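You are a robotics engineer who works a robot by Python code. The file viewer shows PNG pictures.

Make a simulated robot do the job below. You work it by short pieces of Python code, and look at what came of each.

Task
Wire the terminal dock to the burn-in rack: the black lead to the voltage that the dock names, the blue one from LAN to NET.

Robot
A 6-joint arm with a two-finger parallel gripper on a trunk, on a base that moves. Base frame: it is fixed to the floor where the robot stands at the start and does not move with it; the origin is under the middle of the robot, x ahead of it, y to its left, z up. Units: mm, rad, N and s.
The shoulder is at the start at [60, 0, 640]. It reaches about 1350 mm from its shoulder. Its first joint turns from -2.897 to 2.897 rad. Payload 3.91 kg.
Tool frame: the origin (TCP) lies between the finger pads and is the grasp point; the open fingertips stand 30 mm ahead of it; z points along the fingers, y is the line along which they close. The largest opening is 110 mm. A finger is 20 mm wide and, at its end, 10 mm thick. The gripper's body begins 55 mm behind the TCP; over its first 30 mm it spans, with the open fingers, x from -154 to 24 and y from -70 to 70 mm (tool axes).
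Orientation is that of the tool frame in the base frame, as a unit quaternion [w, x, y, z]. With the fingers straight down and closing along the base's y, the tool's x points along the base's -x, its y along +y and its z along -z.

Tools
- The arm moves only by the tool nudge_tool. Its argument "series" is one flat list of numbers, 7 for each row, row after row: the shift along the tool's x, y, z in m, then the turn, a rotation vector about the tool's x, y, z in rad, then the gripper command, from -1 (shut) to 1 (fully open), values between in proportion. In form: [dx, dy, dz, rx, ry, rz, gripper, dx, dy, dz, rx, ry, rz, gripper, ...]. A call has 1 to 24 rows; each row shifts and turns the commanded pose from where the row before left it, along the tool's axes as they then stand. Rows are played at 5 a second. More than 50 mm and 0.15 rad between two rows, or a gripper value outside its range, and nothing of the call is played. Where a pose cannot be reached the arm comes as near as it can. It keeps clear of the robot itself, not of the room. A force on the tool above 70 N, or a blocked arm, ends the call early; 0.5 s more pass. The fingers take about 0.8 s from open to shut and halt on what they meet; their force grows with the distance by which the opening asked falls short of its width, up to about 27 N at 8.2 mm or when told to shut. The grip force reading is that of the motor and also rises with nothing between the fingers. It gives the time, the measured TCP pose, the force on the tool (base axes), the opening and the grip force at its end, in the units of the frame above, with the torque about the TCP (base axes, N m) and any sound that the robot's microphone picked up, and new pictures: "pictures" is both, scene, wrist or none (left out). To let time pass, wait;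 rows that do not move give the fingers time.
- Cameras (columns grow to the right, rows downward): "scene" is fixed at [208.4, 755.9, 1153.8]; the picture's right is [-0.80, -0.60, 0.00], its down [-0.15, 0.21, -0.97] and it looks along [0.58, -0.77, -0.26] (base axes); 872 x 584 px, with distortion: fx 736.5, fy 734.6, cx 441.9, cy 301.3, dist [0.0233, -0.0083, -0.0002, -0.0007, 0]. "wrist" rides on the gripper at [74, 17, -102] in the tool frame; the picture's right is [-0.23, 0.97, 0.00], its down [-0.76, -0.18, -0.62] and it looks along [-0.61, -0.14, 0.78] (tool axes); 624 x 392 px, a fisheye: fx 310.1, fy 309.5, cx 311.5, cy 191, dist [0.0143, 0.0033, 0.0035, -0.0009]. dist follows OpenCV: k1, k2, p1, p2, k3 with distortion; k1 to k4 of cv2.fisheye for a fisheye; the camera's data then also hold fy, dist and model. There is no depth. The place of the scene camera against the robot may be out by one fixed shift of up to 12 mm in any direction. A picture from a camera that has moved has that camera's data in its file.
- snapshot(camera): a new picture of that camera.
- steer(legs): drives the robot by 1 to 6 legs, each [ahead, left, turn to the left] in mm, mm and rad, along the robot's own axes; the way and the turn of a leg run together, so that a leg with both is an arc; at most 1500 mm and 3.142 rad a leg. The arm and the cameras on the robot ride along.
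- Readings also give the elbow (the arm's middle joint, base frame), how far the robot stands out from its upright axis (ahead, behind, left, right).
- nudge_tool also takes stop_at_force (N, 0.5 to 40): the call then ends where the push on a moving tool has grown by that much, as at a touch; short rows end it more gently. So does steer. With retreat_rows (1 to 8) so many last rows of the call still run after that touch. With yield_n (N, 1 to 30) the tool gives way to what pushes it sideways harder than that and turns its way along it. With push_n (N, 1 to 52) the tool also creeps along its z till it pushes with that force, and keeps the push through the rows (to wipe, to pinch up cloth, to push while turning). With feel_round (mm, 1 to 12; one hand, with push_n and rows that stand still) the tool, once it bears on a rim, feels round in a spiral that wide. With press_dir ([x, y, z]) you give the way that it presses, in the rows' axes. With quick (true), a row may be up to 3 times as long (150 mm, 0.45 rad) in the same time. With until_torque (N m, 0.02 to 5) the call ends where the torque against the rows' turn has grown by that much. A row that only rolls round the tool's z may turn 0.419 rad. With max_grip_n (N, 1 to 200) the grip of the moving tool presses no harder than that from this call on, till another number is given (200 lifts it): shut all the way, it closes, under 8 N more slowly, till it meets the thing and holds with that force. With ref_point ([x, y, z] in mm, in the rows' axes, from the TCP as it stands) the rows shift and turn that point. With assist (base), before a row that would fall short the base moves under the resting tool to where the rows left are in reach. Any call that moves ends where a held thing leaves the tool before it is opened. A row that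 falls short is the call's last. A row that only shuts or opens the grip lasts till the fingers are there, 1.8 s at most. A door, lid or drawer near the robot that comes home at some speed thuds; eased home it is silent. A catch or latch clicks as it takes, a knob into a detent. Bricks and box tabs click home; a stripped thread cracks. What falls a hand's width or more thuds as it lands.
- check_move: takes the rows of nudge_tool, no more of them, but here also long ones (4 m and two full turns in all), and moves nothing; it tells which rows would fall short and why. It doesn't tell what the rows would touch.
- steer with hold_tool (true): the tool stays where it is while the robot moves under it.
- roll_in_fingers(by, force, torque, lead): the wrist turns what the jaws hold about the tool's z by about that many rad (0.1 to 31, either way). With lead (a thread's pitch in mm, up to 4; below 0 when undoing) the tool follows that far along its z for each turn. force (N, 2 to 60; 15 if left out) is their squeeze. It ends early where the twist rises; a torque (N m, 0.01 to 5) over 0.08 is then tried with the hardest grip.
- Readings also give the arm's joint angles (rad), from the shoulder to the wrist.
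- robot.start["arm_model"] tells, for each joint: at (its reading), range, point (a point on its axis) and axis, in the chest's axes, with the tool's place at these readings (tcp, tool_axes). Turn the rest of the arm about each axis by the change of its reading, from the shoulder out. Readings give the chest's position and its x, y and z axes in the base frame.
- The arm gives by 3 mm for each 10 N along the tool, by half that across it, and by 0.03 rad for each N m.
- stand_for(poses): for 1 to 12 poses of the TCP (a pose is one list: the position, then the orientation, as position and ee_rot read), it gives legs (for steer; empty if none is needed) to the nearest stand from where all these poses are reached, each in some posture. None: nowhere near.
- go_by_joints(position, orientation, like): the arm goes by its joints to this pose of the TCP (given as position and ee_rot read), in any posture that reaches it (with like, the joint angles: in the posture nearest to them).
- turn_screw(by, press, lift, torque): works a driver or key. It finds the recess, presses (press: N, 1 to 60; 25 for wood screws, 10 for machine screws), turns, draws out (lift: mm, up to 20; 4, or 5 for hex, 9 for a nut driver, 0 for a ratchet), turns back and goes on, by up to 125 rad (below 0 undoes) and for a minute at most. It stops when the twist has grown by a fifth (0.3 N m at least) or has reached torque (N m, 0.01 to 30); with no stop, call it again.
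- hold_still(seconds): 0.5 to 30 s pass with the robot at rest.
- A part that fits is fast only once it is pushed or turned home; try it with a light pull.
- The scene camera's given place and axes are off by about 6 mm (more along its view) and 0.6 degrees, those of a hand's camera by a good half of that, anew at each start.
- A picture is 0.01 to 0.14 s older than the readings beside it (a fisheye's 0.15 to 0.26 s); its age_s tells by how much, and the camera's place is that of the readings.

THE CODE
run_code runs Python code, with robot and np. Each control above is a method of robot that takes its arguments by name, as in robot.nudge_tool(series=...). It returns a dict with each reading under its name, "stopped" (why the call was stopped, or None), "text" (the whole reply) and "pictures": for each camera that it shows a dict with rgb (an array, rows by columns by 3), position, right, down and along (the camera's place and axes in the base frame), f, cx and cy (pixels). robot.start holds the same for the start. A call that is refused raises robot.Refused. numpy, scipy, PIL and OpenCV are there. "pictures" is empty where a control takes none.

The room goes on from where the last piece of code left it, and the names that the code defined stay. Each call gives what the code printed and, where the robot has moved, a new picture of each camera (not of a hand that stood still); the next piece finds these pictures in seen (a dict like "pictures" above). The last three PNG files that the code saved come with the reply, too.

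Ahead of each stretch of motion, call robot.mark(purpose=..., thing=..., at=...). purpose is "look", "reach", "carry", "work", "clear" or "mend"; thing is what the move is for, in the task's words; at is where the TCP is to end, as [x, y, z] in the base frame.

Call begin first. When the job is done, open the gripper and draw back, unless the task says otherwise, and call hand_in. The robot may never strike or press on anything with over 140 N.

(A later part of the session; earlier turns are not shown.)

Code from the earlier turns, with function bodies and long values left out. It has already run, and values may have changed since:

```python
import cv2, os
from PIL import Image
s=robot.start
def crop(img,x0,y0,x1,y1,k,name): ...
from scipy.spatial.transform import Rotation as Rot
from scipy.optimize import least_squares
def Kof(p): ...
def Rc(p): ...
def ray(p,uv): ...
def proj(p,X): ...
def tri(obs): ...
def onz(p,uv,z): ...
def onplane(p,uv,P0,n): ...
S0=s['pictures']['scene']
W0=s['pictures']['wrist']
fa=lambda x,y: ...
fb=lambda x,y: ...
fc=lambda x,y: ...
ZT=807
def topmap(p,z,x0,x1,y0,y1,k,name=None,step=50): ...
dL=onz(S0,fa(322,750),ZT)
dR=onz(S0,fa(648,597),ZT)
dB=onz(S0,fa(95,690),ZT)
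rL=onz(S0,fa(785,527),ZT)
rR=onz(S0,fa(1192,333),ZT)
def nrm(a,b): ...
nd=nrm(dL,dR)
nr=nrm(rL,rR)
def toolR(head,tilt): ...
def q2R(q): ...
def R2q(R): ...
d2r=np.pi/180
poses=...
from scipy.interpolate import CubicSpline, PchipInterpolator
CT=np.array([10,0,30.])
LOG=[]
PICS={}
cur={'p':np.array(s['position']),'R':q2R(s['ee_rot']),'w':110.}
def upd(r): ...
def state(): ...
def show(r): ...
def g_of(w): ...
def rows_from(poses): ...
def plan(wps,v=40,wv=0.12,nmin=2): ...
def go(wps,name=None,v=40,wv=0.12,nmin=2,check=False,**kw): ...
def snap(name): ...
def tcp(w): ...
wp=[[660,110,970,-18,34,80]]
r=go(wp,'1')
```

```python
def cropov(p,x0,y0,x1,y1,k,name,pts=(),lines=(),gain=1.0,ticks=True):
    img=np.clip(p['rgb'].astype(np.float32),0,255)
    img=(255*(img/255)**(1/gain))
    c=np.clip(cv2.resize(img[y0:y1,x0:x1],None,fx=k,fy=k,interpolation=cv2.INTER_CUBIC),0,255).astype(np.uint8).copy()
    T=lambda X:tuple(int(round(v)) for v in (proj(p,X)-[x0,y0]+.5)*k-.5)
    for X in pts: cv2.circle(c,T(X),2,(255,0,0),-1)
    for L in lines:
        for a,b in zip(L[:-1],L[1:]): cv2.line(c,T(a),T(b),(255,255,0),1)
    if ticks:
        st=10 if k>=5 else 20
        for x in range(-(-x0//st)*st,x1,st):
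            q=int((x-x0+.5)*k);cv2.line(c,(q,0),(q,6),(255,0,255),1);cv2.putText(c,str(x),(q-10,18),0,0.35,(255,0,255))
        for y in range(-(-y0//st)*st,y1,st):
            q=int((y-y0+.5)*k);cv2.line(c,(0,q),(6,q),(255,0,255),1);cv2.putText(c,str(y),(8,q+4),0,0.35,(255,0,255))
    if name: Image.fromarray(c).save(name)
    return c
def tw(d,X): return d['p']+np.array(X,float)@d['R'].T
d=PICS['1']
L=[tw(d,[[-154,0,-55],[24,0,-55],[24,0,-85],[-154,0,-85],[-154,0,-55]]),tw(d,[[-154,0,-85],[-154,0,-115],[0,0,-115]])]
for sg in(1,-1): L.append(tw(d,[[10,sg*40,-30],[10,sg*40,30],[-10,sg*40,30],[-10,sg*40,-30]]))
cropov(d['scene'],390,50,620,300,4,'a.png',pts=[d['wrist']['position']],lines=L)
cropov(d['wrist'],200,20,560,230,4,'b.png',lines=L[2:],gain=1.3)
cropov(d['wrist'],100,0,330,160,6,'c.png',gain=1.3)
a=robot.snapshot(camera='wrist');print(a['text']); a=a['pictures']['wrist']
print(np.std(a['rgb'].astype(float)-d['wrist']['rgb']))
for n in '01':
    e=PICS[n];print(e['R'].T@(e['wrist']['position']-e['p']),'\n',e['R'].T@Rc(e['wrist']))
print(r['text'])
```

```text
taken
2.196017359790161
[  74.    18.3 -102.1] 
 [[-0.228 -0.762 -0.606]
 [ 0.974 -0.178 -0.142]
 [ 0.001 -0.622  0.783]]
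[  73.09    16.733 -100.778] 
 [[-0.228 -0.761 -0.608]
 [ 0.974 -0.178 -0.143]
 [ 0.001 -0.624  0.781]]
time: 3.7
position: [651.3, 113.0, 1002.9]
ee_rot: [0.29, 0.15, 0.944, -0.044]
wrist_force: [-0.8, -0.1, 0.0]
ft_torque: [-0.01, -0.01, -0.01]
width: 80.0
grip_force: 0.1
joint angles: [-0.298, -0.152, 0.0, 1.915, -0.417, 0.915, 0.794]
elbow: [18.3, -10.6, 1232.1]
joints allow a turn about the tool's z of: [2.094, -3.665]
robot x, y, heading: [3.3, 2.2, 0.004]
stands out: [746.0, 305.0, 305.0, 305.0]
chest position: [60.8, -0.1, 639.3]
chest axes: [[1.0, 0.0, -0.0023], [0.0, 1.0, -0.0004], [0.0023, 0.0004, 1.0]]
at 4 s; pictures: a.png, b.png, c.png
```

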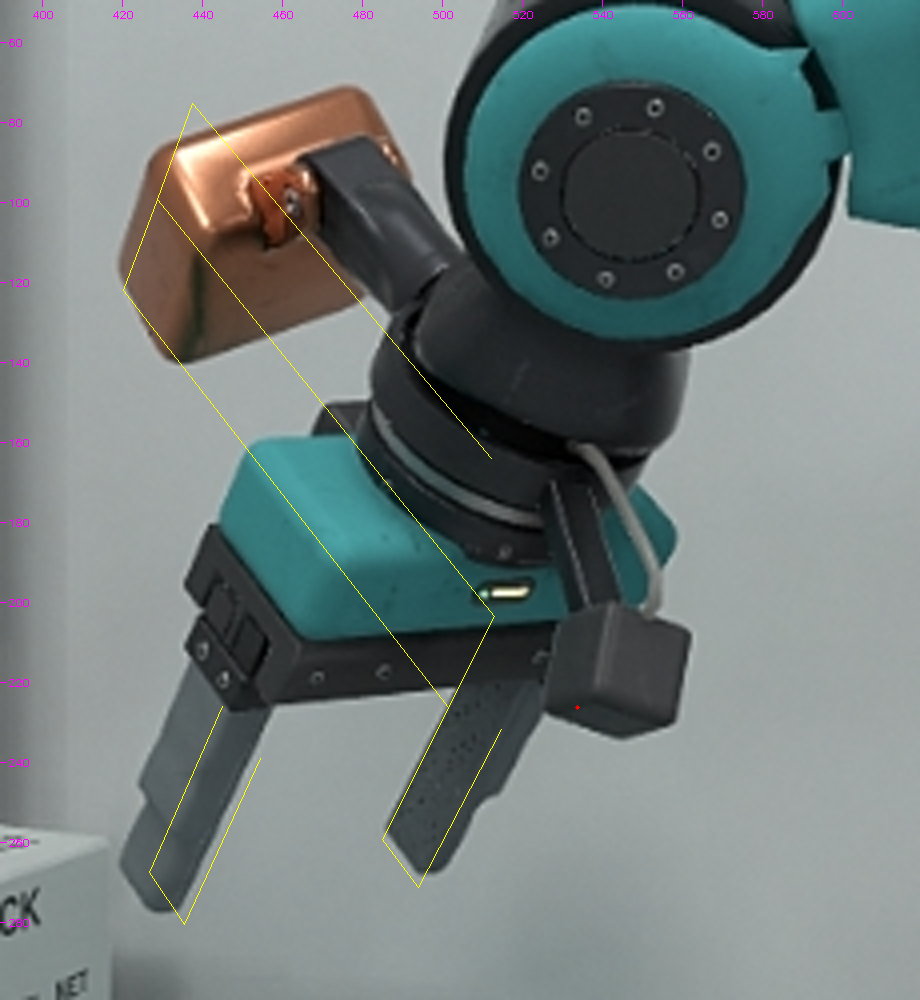

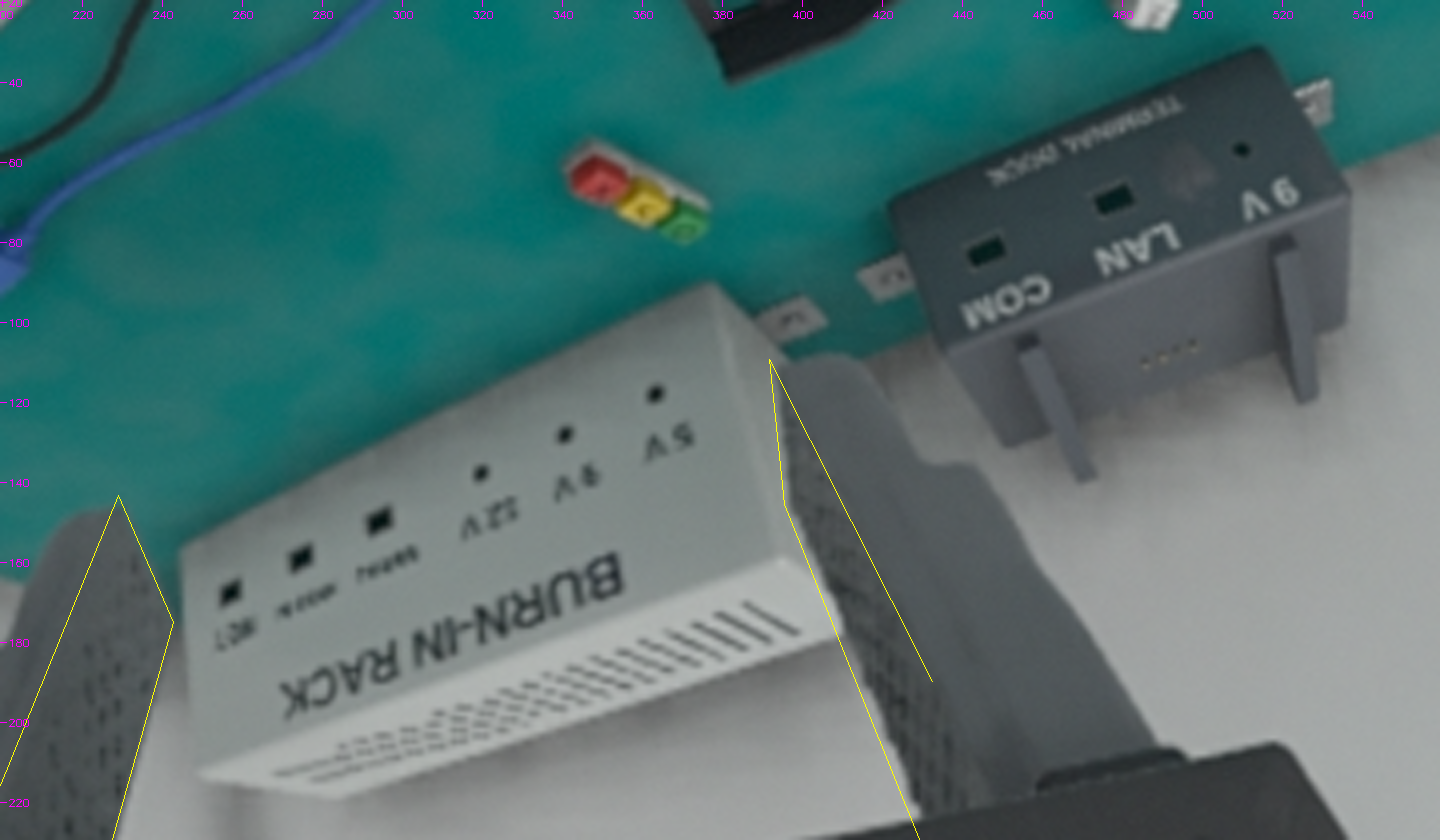

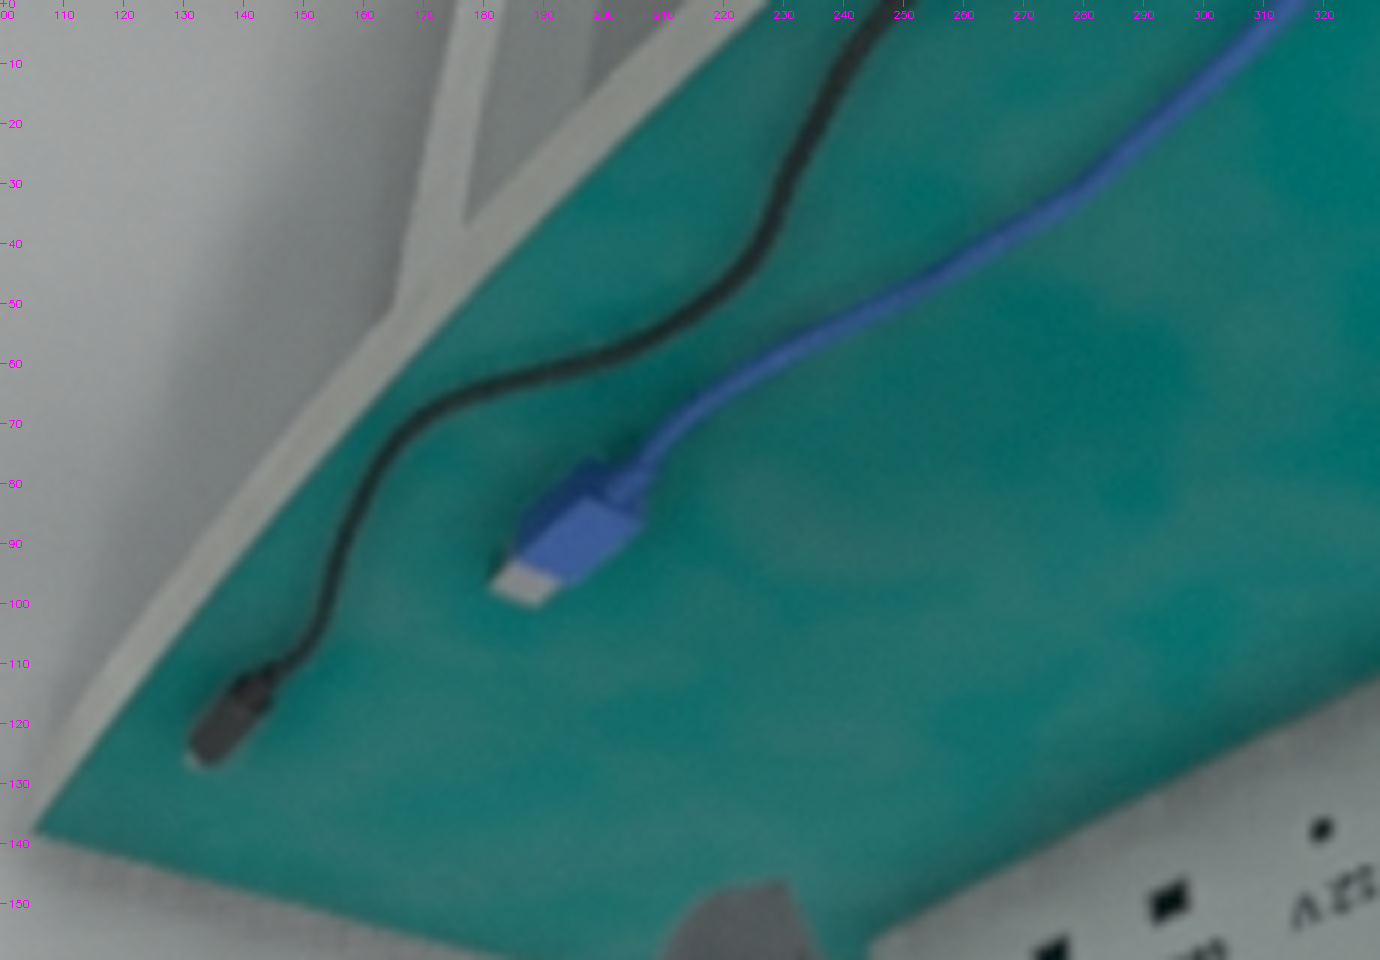

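```python
def F(x0,y0,k): return lambda x,y:(x0+(x+.5)/k-.5,y0+(y+.5)/k-.5)
W1=PICS['1']['wrist'];g1=F(100,0,6);g2=F(200,20,4)
print(tri([(S0,fb(940,137)),(W0,fc(158,461)),(W1,g1(225,724))]))
print(tri([(S0,fb(1135,86)),(W0,fc(63,462)),(W1,g1(31,831))]))
print(onz(W1,g1(188,762),812),onz(W1,g1(275,672),812))
print(tri([(S0,fa(902,381)),(W1,g2(565,434))]),tri([(S0,fa(380,609)),(W1,g2(1242,149))]))
wp=[[708,-60,905,-62,38,50],[718,-138,858,-79,38,36]]
go(wp,check=True)
r=go(wp,'2')
```

```text
(array([ 723.997, -165.695,  811.646]), [1.3, 2.9, 3.1])
(array([ 715.031, -252.487,  804.966]), [1.6, 2.3, 3.0])
[ 727.337 -190.702  812.   ] [ 722.293 -145.185  812.   ]
(array([913.957,  40.889, 836.871]), [2.0, 2.0]) (array([879.924, 285.405, 836.825]), [2.9, 2.9])
11 every row is in reach
t 6.6 C [ 716.284 -139.837  857.109] head -79.02 tilt 38.03 roll -0.27 F [0.3, 0.4, 0.3] T [0.03, -0.05, 0.0] w 34.9 gf 0.1 stop None
    joint angles: [0.009, 0.103, 0.0, 1.873, -0.73, 1.136, 1.679]
    joints allow a turn about the tool's z of: [1.222, -4.538]
at 7 s; pictures: scene, wrist
```

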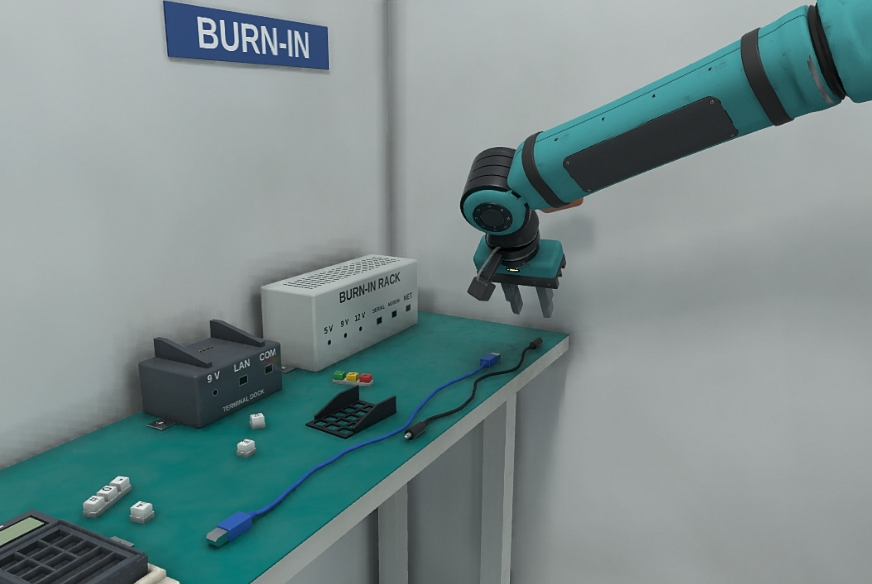

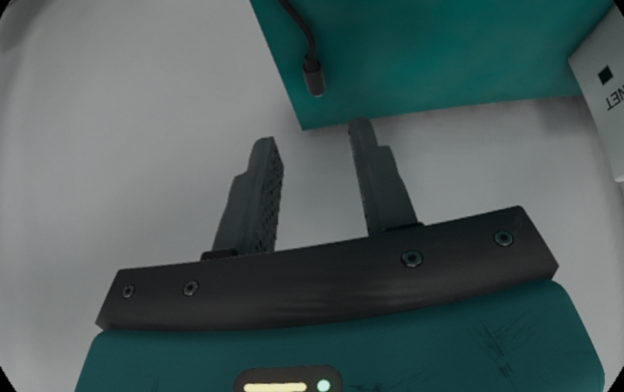

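```python
def snap(name,n=4):
    d={'p':cur['p'].copy(),'R':cur['R'].copy(),'width':cur['r']['width'],'q':cur['r']['joint angles']}
    for c in('scene','wrist'):
        ps=[robot.snapshot(camera=c)['pictures'][c] for _ in range(n)]
        d[c]=dict(ps[-1]);d[c]['rgb']=np.mean([p['rgb'] for p in ps],0).round().astype(np.uint8)
    PICS[name]=d;return d
d=snap('2')
e=d;print(e['R'].T@(e['wrist']['position']-e['p']),'\n',e['R'].T@Rc(e['wrist']))
def fingerlines(d):
    w=d['width']/2
    return [tw(d,[[10,sg*w,-50],[10,sg*w,-10],[10,sg*w,30],[-10,sg*w,30],[-10,sg*w,-10],[-10,sg*w,-30]]) for sg in(1,-1)]
cropov(d['wrist'],220,30,420,200,6,'a.png',lines=fingerlines(d),gain=1.8)
cropov(d['wrist'],520,20,624,200,6,'b.png',gain=1.5)
cropov(d['scene'],460,260,590,380,8,'c.png',lines=fingerlines(d),gain=1.3)
```

```text
[  73.63    17.184 -102.119] 
 [[-0.229 -0.761 -0.607]
 [ 0.973 -0.18  -0.142]
 [-0.001 -0.624  0.782]]
at 7 s; pictures: a.png, b.png, c.png
```

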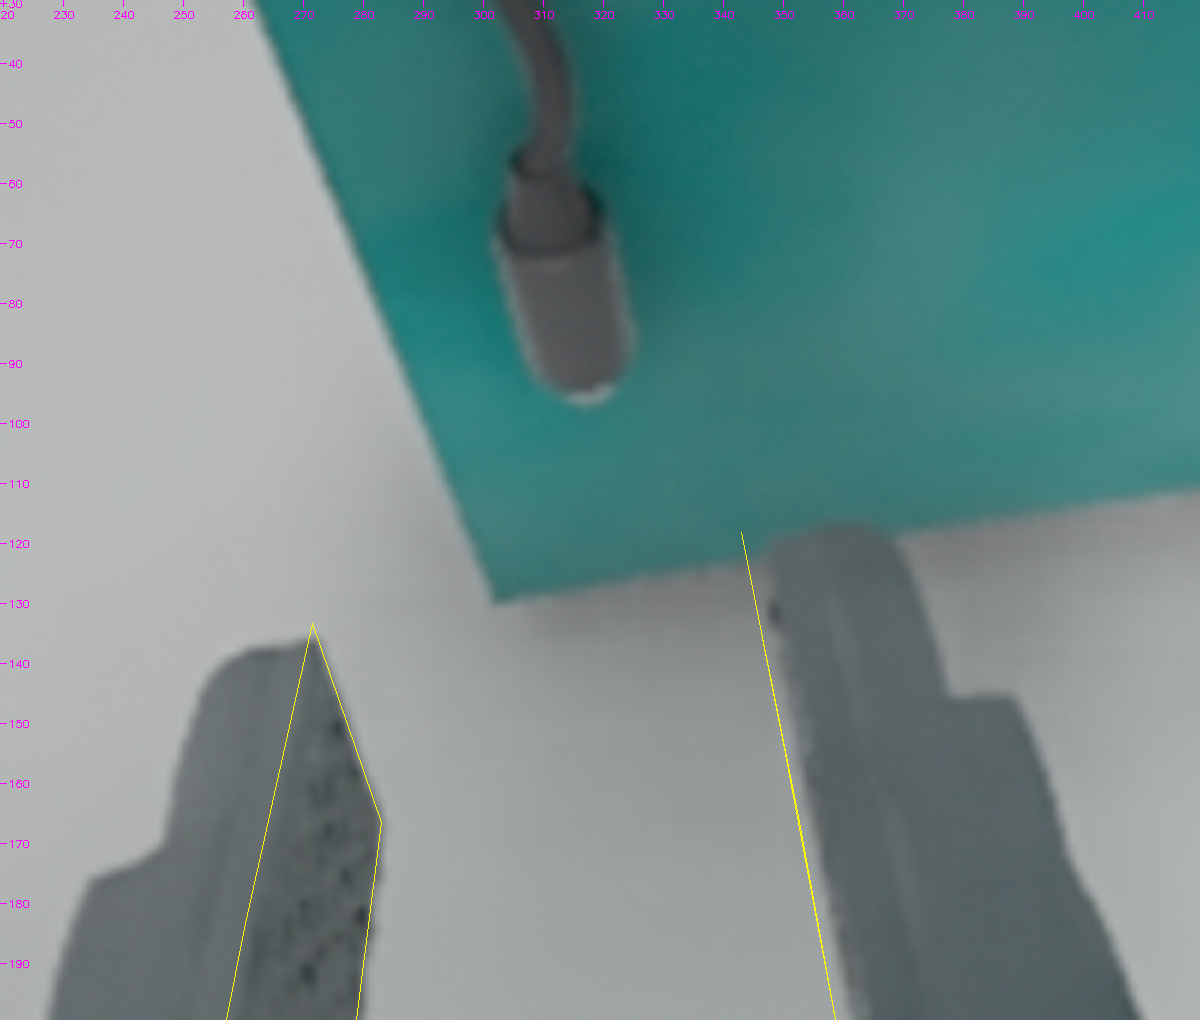

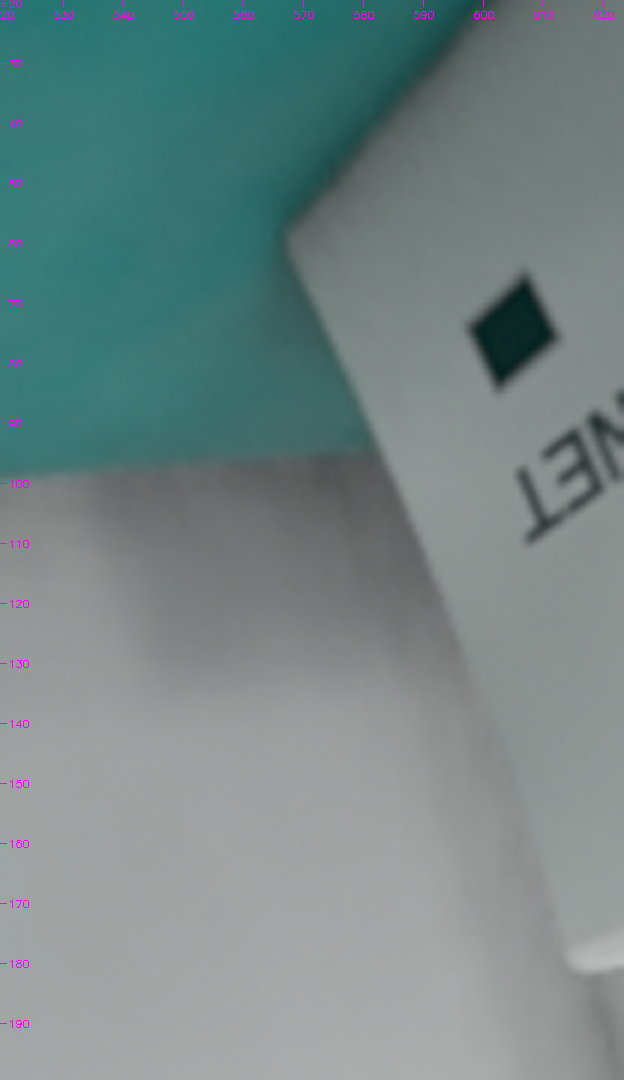

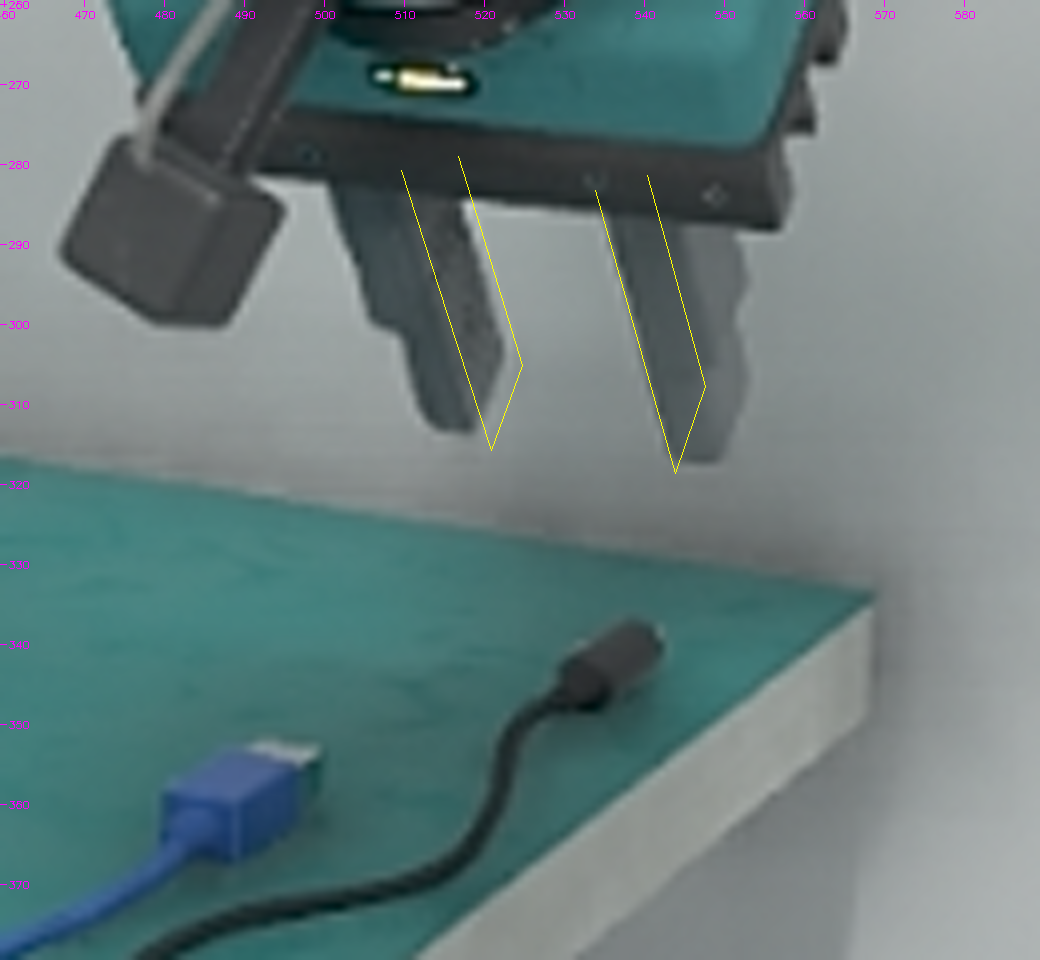

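```python
def blob(p,uv,r=5):
    g=p['rgb'].astype(float).mean(2);k=8
    x0,y0=int(round(uv[0]))-r,int(round(uv[1]))-r
    c=cv2.resize(g[y0:y0+2*r+1,x0:x0+2*r+1],None,fx=k,fy=k,interpolation=cv2.INTER_CUBIC)
    bg=np.median(np.r_[c[0],c[-1],c[:,0],c[:,-1]]);m=c.shape[0]//2;lo=c[m-k:m+k,m-k:m+k].min()
    n,lab=cv2.connectedComponents((c<(bg+lo)/2).astype(np.uint8));ys,xs=np.nonzero(lab==lab[m,m])
    assert lab[m,m]>0
    return (x0+(xs.mean()+.5)/k-.5,y0+(ys.mean()+.5)/k-.5)
S2=PICS['2']['scene'];W2=PICS['2']['wrist']
OBS=[]  # (view,cam,point,uv,sigma)
for k,uv in {'d9':(380,609),'LAN':(493,561),'COM':(595,515),'r5':(838,409),'r9':(902,381),'r12':(962,355),'ser':(1037,322),'mod':(1097,296),'NET':(1153,271)}.items():
    b=blob(S2,fa(*uv),7 if k in('LAN','COM') else 5);print(k,np.array(b)-fa(*uv));OBS.append(('2','scene',k,b,.3))
for k,uv in {'d9':(1242,149),'LAN':(1113,198),'COM':(985,249),'r5':(656,393),'r9':(565,434),'r12':(481,472),'ser':(379,520),'mod':(301,557),'NET':(231,592)}.items():
    b=blob(W1,g2(*uv),7 if k in('LAN','COM') else 5);print(k,np.array(b)-g2(*uv));OBS.append(('1','wrist',k,b,.3))
h1=F(220,30,6);h2=F(520,20,6);h3=F(460,260,8);h4=F(390,50,4);h5=F(340,0,3)
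OBS+=[('2','wrist','NET',blob(W2,h2(512,331),13),.4),('2','wrist','corner',h1(495,604),.5),('2','scene','corner',h3(878,594),.6),('1','wrist','corner',g1(31,831),.6),('0','wrist','corner',fc(62,462),.6),
('0','wrist','LAN',fc(880,584),1.),('0','wrist','gc1',fc(778,335),.8),('0','scene','gc1',fa(903,790),.8),('0','wrist','gc2',fc(815,420),.8),('0','scene','gc2',fa(745,738),.8),
('0','wrist','red',fc(602,516),.7),('0','scene','red',fa(983,540),.7),('1','wrist','red',g2(601,188),.7),('0','wrist','yel',fc(627,536),.7),('0','scene','yel',fa(929,534),.7),('1','wrist','yel',g2(646,210),.7),
('0','wrist','scr',fc(1046,550),.8),('0','scene','scr',fa(163,733),.7),('1','wrist','scr',g2(1308,107),.8)]
# finger corners: ('F',side,x)
OBS+=[('2','wrist',('F',-1,10),h1(315,637),1.),('2','wrist',('F',-1,-10),h1(384,828),1.5),('2','wrist',('F',1,10),h1(762,541),1.),
('1','wrist',('F',-1,10),g2(122,504),1.),('1','wrist',('F',1,10),g2(778,366),1.2),('1','wrist',('F',-1,-10),g2(178,625),2),
('2','scene',('F',1,10),h3(473,433),.7),('2','scene',('F',-1,10),h3(665,462),.7),('2','scene',('F',1,-10),h3(505,357),.9),
('1','scene',('F',1,10),h4(178,911),.8),('1','scene',('F',-1,10),h4(418,875),.8),('1','scene',('F',-1,-10),h4(382,832),.8),
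('0','scene',('F',1,10),h5(315,306),1.),('0','scene',('F',-1,-10),h5(543,311),1.)]
MT=np.array([73.6,17.3,-101.8]);MR=Rc({'right':[-0.228,0.974,0.0005],'down':[-0.7615,-0.1785,-0.6235],'along':[-0.607,-0.142,0.782]})
CAL={}
def rv(v): return Rot.from_rotvec(v).as_matrix()
def toolpose(n):
    """mean of the TCP reading and of the pose implied by the camera's data"""
    d=PICS[n];R2=Rc(d['wrist'])@MR.T;p2=d['wrist']['position']-R2@MT
    wgt=CAL.get('wgt',.5)
    R=d['R']@rv(wgt*Rot.from_matrix(d['R'].T@R2).as_rotvec());return (1-wgt)*d['p']+wgt*p2,R
def cams(n,cal=None):
    cal=cal or CAL;p,R=toolpose(n);e=cal['v'].get(n,np.zeros(6));p=p+e[:3];R=rv(e[3:])@R
    w=dict(PICS[n]['wrist']);M=R@rv(cal['w'][3:])@MR;w.update(position=p+R@(MT+cal['w'][:3]),right=M[:,0],down=M[:,1],along=M[:,2])
    sc=dict(PICS[n]['scene']);M=rv(cal['s'][3:])@Rc(S0);sc.update(position=S0['position']+cal['s'][:3],right=M[:,0],down=M[:,1],along=M[:,2])
    return {'p':p,'R':R,'wrist':w,'scene':sc,'width':PICS[n]['width']+2*cal['f'][0]}
def BA(verbose=True):
    vs=sorted({o[0] for o in OBS});pts=sorted({o[2] for o in OBS if isinstance(o[2],str)})
    X0=[tri([(PICS[o[0]][o[1]],o[3]) for o in OBS if o[2]==k])[0] for k in pts]
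    def un(x):
        cal={'s':x[:6],'w':x[6:12],'f':x[12:14],'v':{v:x[14+6*i:20+6*i] for i,v in enumerate(vs)}}
        return cal,dict(zip(pts,x[14+6*len(vs):].reshape(-1,3)))
    def res(x):
        cal,P=un(x);cs={v:cams(v,cal) for v in vs};out=[]
        for v,c,k,uv,sg in OBS:
            X=P[k] if isinstance(k,str) else tw(cs[v],[k[2],k[1]*cs[v]['width']/2,30+cal['f'][1]])
            out+=list((proj(cs[v][c],X)-uv)/sg)
        out+=list(cal['s']/[7,7,7,.008,.008,.008])+list(cal['w']/[2.5,2.5,2.5,.005,.005,.005])+list(cal['f']/[.7,.7])
        for v in vs: out+=list(cal['v'][v]/[.4,.4,.4,.001,.001,.001])
        zs=np.array([P[k][2] for k in('r5','r9','r12','ser','mod','NET')]);out+=list((zs-zs.mean())/.2)
        zs=np.array([P[k][2] for k in('d9','LAN','COM')]);out+=list((zs-zs.mean())/.2)
        return np.array(out)
    x0=np.r_[np.zeros(14+6*len(vs)),np.ravel(X0)]
    sc_=np.r_[[1,1,1,.002,.002,.002]*2,1,1,[1,1,1,.002,.002,.002]*len(vs),np.ones(3*len(pts))]
    o=least_squares(res,x0,x_scale=sc_,loss='soft_l1',f_scale=2,max_nfev=12);cal,P=un(o.x);CAL.update(cal);CAL['P']=P
    sd=np.sqrt(np.diag(np.linalg.inv(o.jac.T@o.jac)));cs,Ps=un(sd)
    print('cost',o.cost,'scene',cal['s'],'wrist',cal['w'],'+-',cs['w'],'f',cal['f'])
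    if verbose:
        for k in pts: print(k,P[k],Ps[k])
        for ob,e in zip(OBS,o.fun[:2*len(OBS)].reshape(-1,2)):
            if np.abs(e).max()>2: print('  res',ob[:3],e*ob[4])
for wgt in(0,1,.5):
    CAL['wgt']=wgt;BA(wgt==.5)
```

```text
d9 [0.059 0.174]
LAN [-0.038 -0.129]
COM [-0.157  0.347]
r5 [-0.18   0.104]
r9 [-0.104  0.112]
r12 [-0.041 -0.018]
ser [0.005 0.036]
mod [-0.133 -0.007]
NET [-0.182  0.191]
d9 [-0.182  0.049]
LAN [0.234 0.396]
COM [0.306 0.678]
r5 [-0.192  0.186]
r9 [-0.047  0.081]
r12 [-0.075  0.219]
ser [0.009 0.179]
mod [-0.084  0.221]
NET [-0.179  0.099]
cost 9.226286015432425 scene [ 7.183 -2.405 -6.668 -0.007  0.007 -0.005] wrist [ 1.204 -0.326 -0.529  0.002 -0.001  0.005] +- [0.613 0.404 0.98  0.002 0.002 0.002] f [ 0.793 -0.131]
cost 12.327377207126892 scene [ 6.563 -1.305 -6.802 -0.007  0.006 -0.005] wrist [ 1.203 -0.212  0.009  0.002 -0.003  0.006] +- [0.622 0.405 0.994 0.002 0.003 0.002] f [ 0.75  -0.186]
cost 10.296851818176993 scene [ 6.874 -1.856 -6.735 -0.007  0.006 -0.005] wrist [ 1.203 -0.269 -0.256  0.002 -0.002  0.006] +- [0.616 0.404 0.984 0.002 0.002 0.002] f [ 0.771 -0.158]
COM [889.036 196.714 835.08 ] [1.753 1.11  1.488]
LAN [882.653 240.226 835.152] [1.723 1.119 1.495]
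NET [ 934.444 -128.121  834.993] [2.157 1.989 1.357]
corner [ 717.414 -267.275  798.59 ] [0.734 2.268 1.3  ]
d9 [876.644 283.853 835.125] [1.715 1.166 1.506]
gc1 [730.714 228.358 801.419] [2.705 2.319 2.466]
gc2 [789.206 230.296 801.023] [3.19  2.472 2.568]
mod [928.856 -87.093 834.979] [2.18  1.951 1.36 ]
r12 [916.255   3.103 834.976] [1.95  1.523 1.356]
r5 [905.986  76.404 834.994] [1.81  1.284 1.354]
r9 [911.071  39.751 834.981] [1.874 1.39  1.355]
red [820.608  97.052 813.202] [1.992 1.411 1.729]
scr [915.582 328.688 802.557] [2.447 1.439 2.034]
ser [923.039 -45.56  834.985] [2.066 1.737 1.358]
yel [837.439 104.571 813.706] [2.055 1.422 1.736]
at 7 s; pictures: none, as the robot has not moved
```

```python
ZT=799.2
c2=cams('2');c1=cams('1');c0=cams('0')
for nm,uv in {'rearL':(496,222),'rearR':(608,205),'frontL':(530,362),'frontR':(636,340),'rear c':(552,215),'front c':(583,352),'relief':(540,156)}.items(): print(nm,onz(c2['wrist'],h1(*uv),ZT+6))
print('rear top',onz(c2['wrist'],h1(553,256),ZT+12),'front top',onz(c2['wrist'],h1(585,393),ZT+12),'tip top',onz(c2['wrist'],h1(590,405),ZT+8.5))
def topm(p,z,x0,x1,y0,y1,k,step=10,gain=1.5):
    q=dict(p);q['rgb']=(255*(p['rgb']/255.)**(1/gain)).astype(np.uint8);return topmap(q,z,x0,x1,y0,y1,k,None,step)
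ims=[topm(c[n],ZT+6,705,750,-220,-130,7) for c,n in((c2,'wrist'),(c1,'wrist'),(c0,'wrist'),(c2,'scene'))]
Image.fromarray(np.vstack([np.hstack(ims[:2]),np.hstack(ims[2:])])).save('a.png')
ims=[topm(c[n],ZT+6,650,715,125,215,7) for c,n in((c0,'wrist'),(c2,'scene'))]
Image.fromarray(np.hstack(ims)).save('b.png')
cropov(c2['scene'],395,410,445,450,20,'c.png',gain=1.6);
```

```text
rearL [ 719.238 -161.368  805.2  ]
rearR [ 730.679 -160.505  805.2  ]
frontL [ 722.524 -188.96   805.2  ]
frontR [ 734.698 -186.761  805.2  ]
rear c [ 724.959 -161.231  805.2  ]
front c [ 728.63  -188.106  805.2  ]
relief [ 723.75  -151.307  805.2  ]
rear top [ 724.213 -160.144  811.2  ] front top [ 727.957 -187.392  811.2  ] tip top [ 729.239 -195.989  807.7  ]
at 7 s; pictures: a.png, b.png, c.png
```

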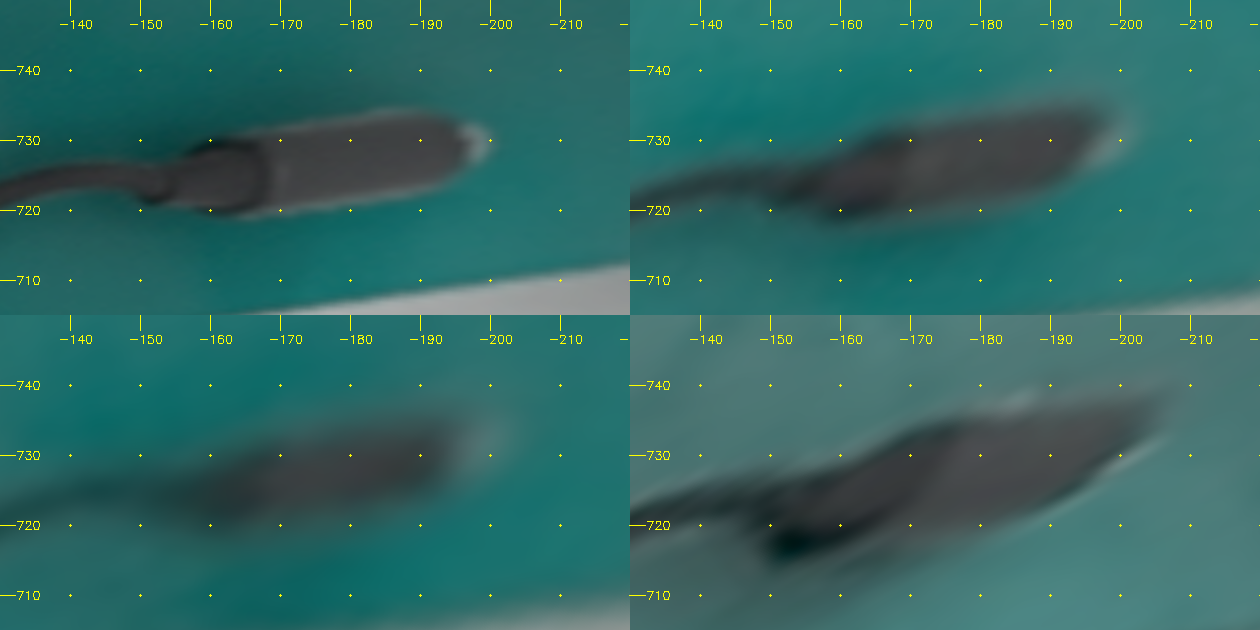

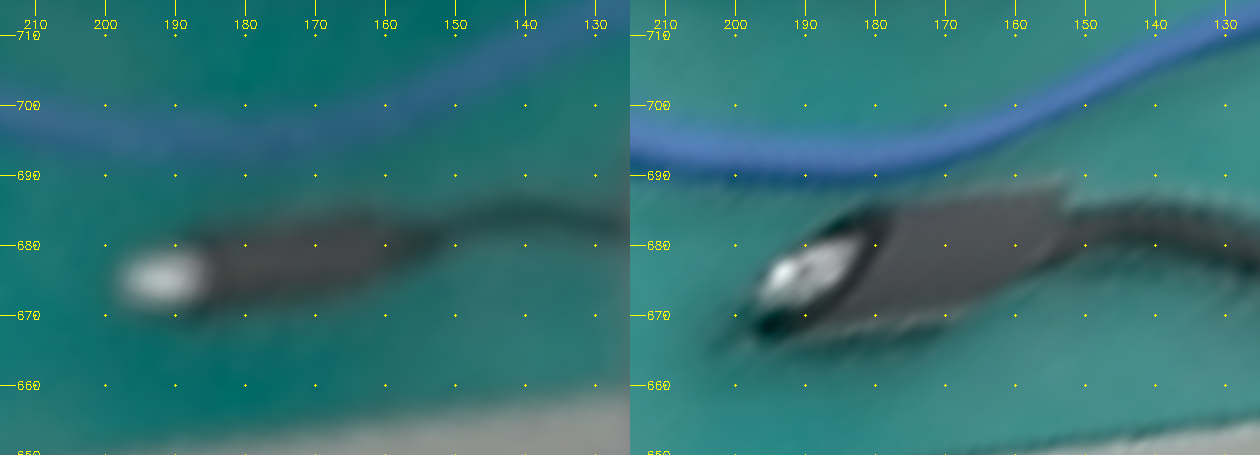

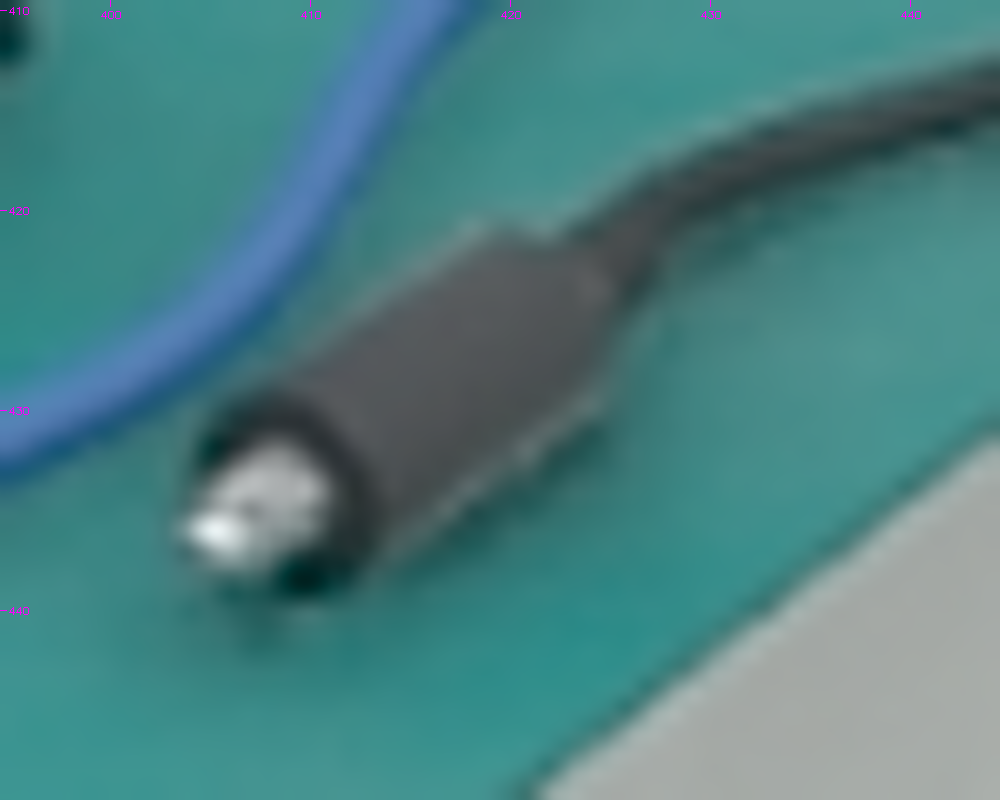

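```python
robot.mark(purpose='reach',thing='black lead, right plug',at=tcp([725.8,-169,800,-82.2,38,30]))
r=go([[724.8,-164,828,-82,38,32],[725.8,-169,807,-82.2,38,30]],'3',v=20)
c3=cams('3')
cropov(c3['wrist'],240,60,400,200,7,'a.png',lines=fingerlines(c3),gain=1.8)
cropov(c3['wrist'],500,60,624,240,6,'b.png',gain=1.5,pts=[CAL['P']['NET']])
cropov(c3['scene'],460,280,590,380,8,'c.png',lines=fingerlines(c3),gain=1.3);
```

```text
t 8.3 C [ 726.433 -168.154  807.561] head -82.36 tilt 38.31 roll 0.01 F [-0.2, 0.2, 0.3] T [-0.01, -0.02, 0.02] w 31.8 gf 0.1 stop None
    joint angles: [0.051, 0.161, 0.0, 1.899, -0.761, 1.079, 1.759]
    joints allow a turn about the tool's z of: [1.222, -4.712]
at 8 s; pictures: scene, wrist, a.png, b.png, c.png
```

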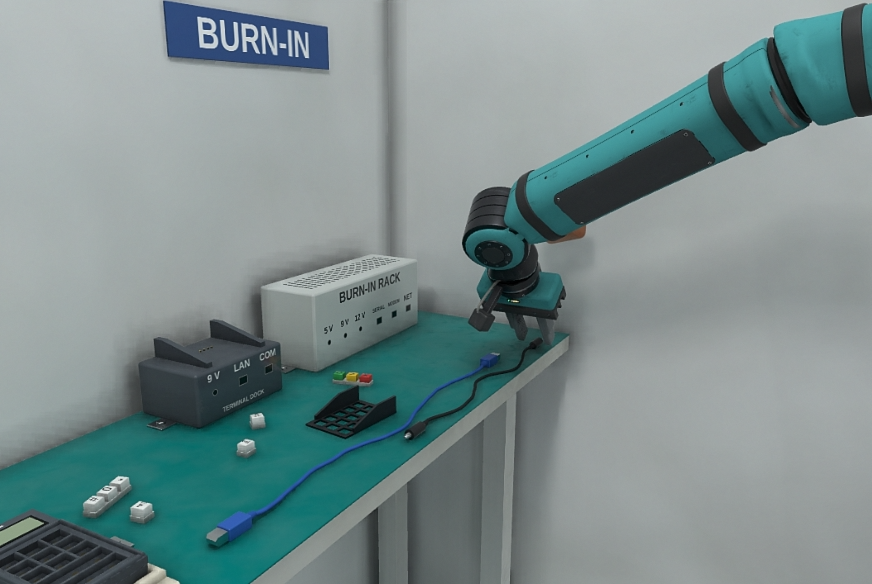

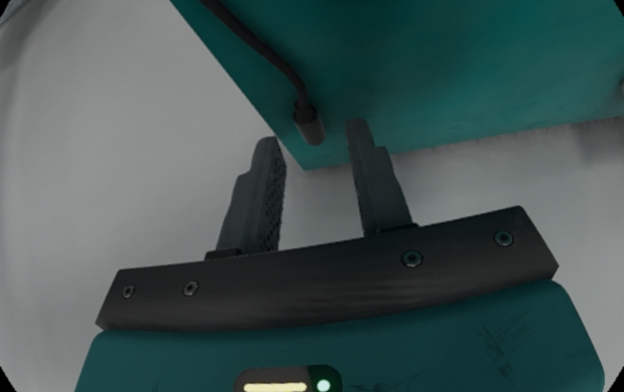

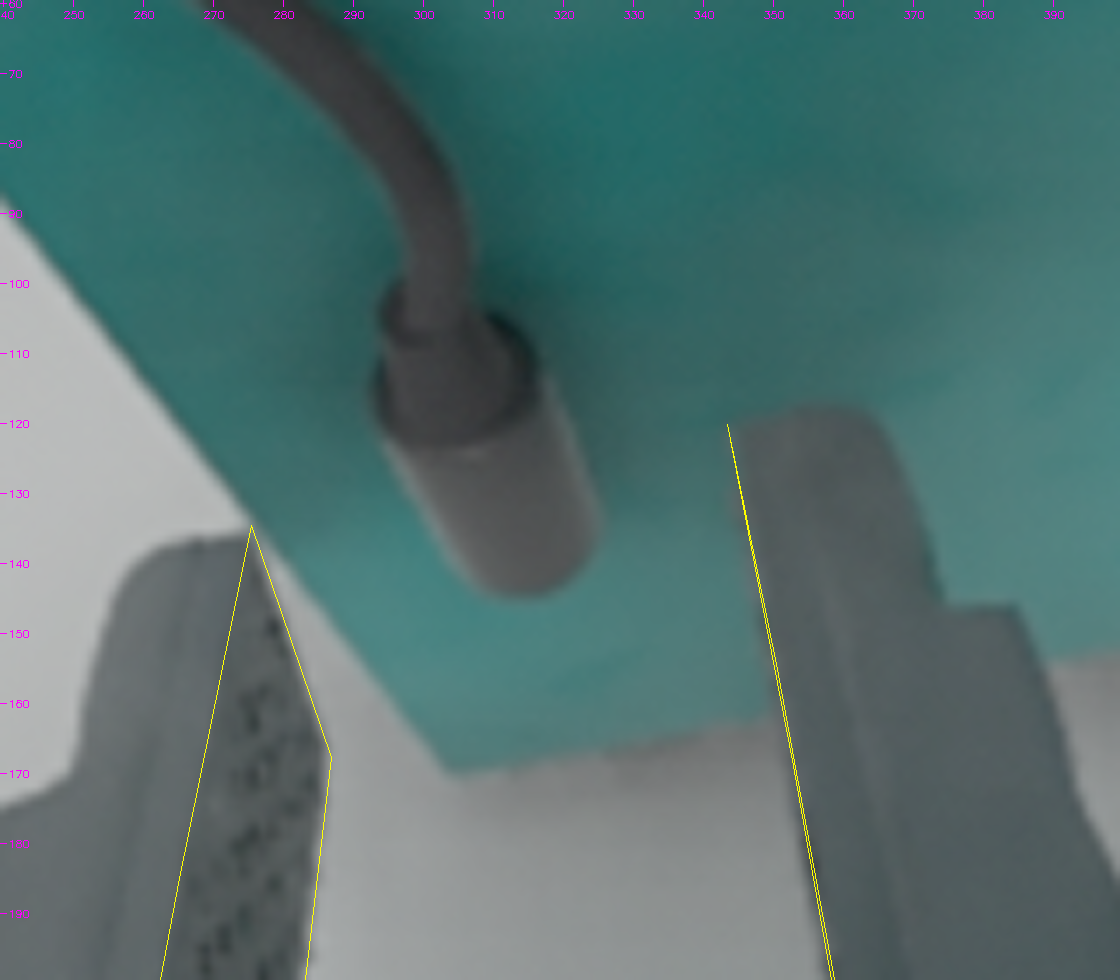

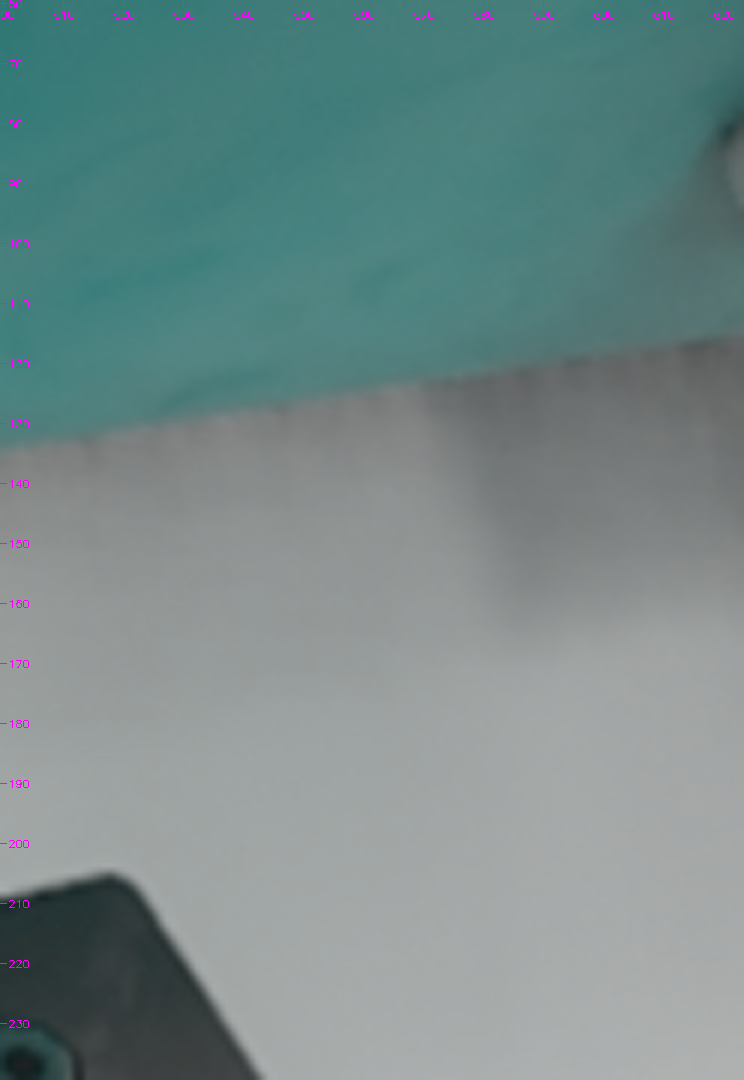

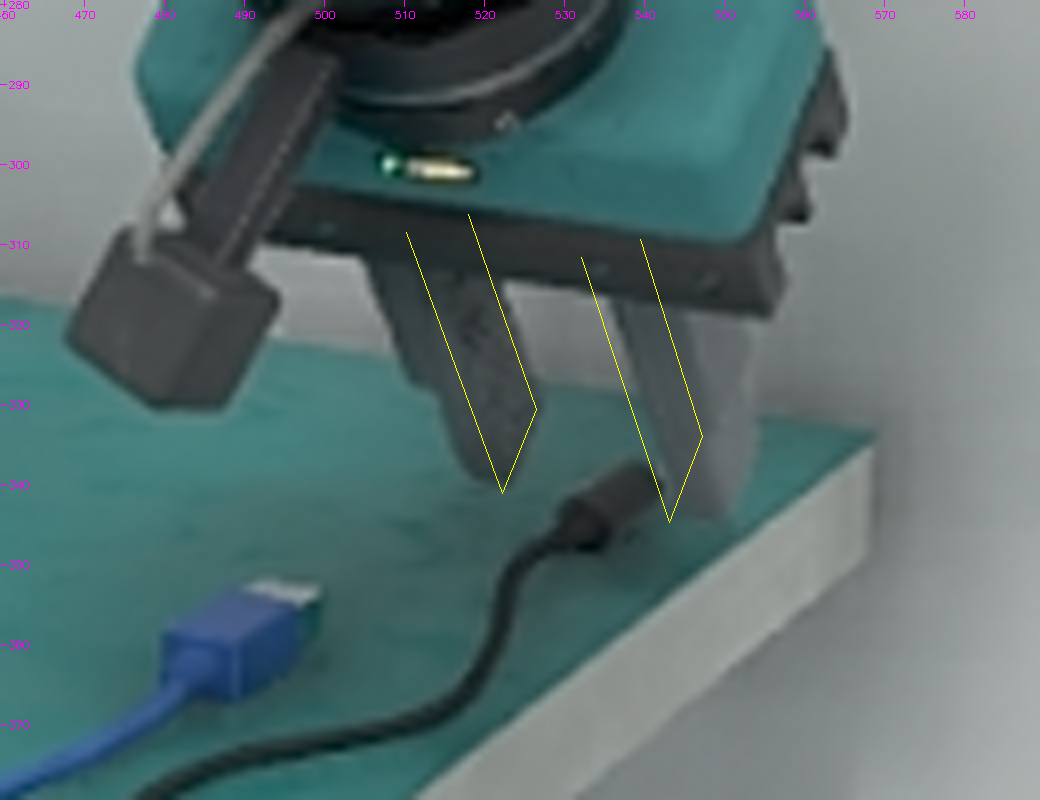

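```python
k1=F(240,60,7)
print(tri([(c2['wrist'],h1(553,256)),(c3['wrist'],k1(452,449))]),tri([(c2['wrist'],h1(585,393)),(c3['wrist'],k1(530,600))]),tri([(c2['wrist'],h1(495,604)),(c3['wrist'],k1(449,776))]))
print(onz(c3['wrist'],k1(369,395),ZT+6),onz(c3['wrist'],k1(541,365),ZT+6),onz(c3['wrist'],k1(460,562),ZT+6),onz(c3['wrist'],k1(600,515),ZT+6))
def line(dv,n,w=None,name=None,tail=(),**kw):
    """straight shift dv (base axes, mm) in n rows; tail: further shifts, one row each"""
    w=cur['w'] if w is None else w;R=cur['R']
    rows=(list(R.T@np.array(dv,float)/1000/n)+[0,0,0,g_of(w)])*n
    for t in tail: rows+=list(R.T@np.array(t,float)/1000)+[0,0,0,g_of(w)]
    r=robot.nudge_tool(series=[float(x) for x in rows],**kw);cur['w']=w;upd(r);show(r)
    if name: snap(name)
    return r
r=line([-0.4,-0.3,-9.5],8,stop_at_force=2.5)
```

```text
(array([ 725.187, -170.793,  803.458]), [0.2, 0.2]) (array([ 729.235, -198.849,  804.228]), [0.0, 0.0]) (array([ 717.955, -281.648,  791.755]), [0.0, 0.0])
[ 720.441 -157.416  805.2  ] [ 731.52  -156.947  805.2  ] [ 724.224 -186.6    805.2  ] [ 735.043 -181.775  805.2  ]
t 10.5 C [ 726.48  -169.29   800.576] head -82.33 tilt 38.39 roll 0.08 F [1.0, 0.0, 2.6] T [-0.04, 0.03, 0.02] w 31.6 gf 0.1 stop stopped in row 8: the force on the tool changed by as much as was asked; the commanded pose now lies on the row's line, as far along as the tool got
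    joint angles: [0.051, 0.164, 0.0, 1.911, -0.768, 1.068, 1.772]
    joints allow a turn about the tool's z of: [1.222, -4.712]
    stopped in row 8: the force on the tool changed by as much as was asked; the commanded pose now lies on the row's line, as far along as the tool got
at 10 s; pictures: scene, wrist
```

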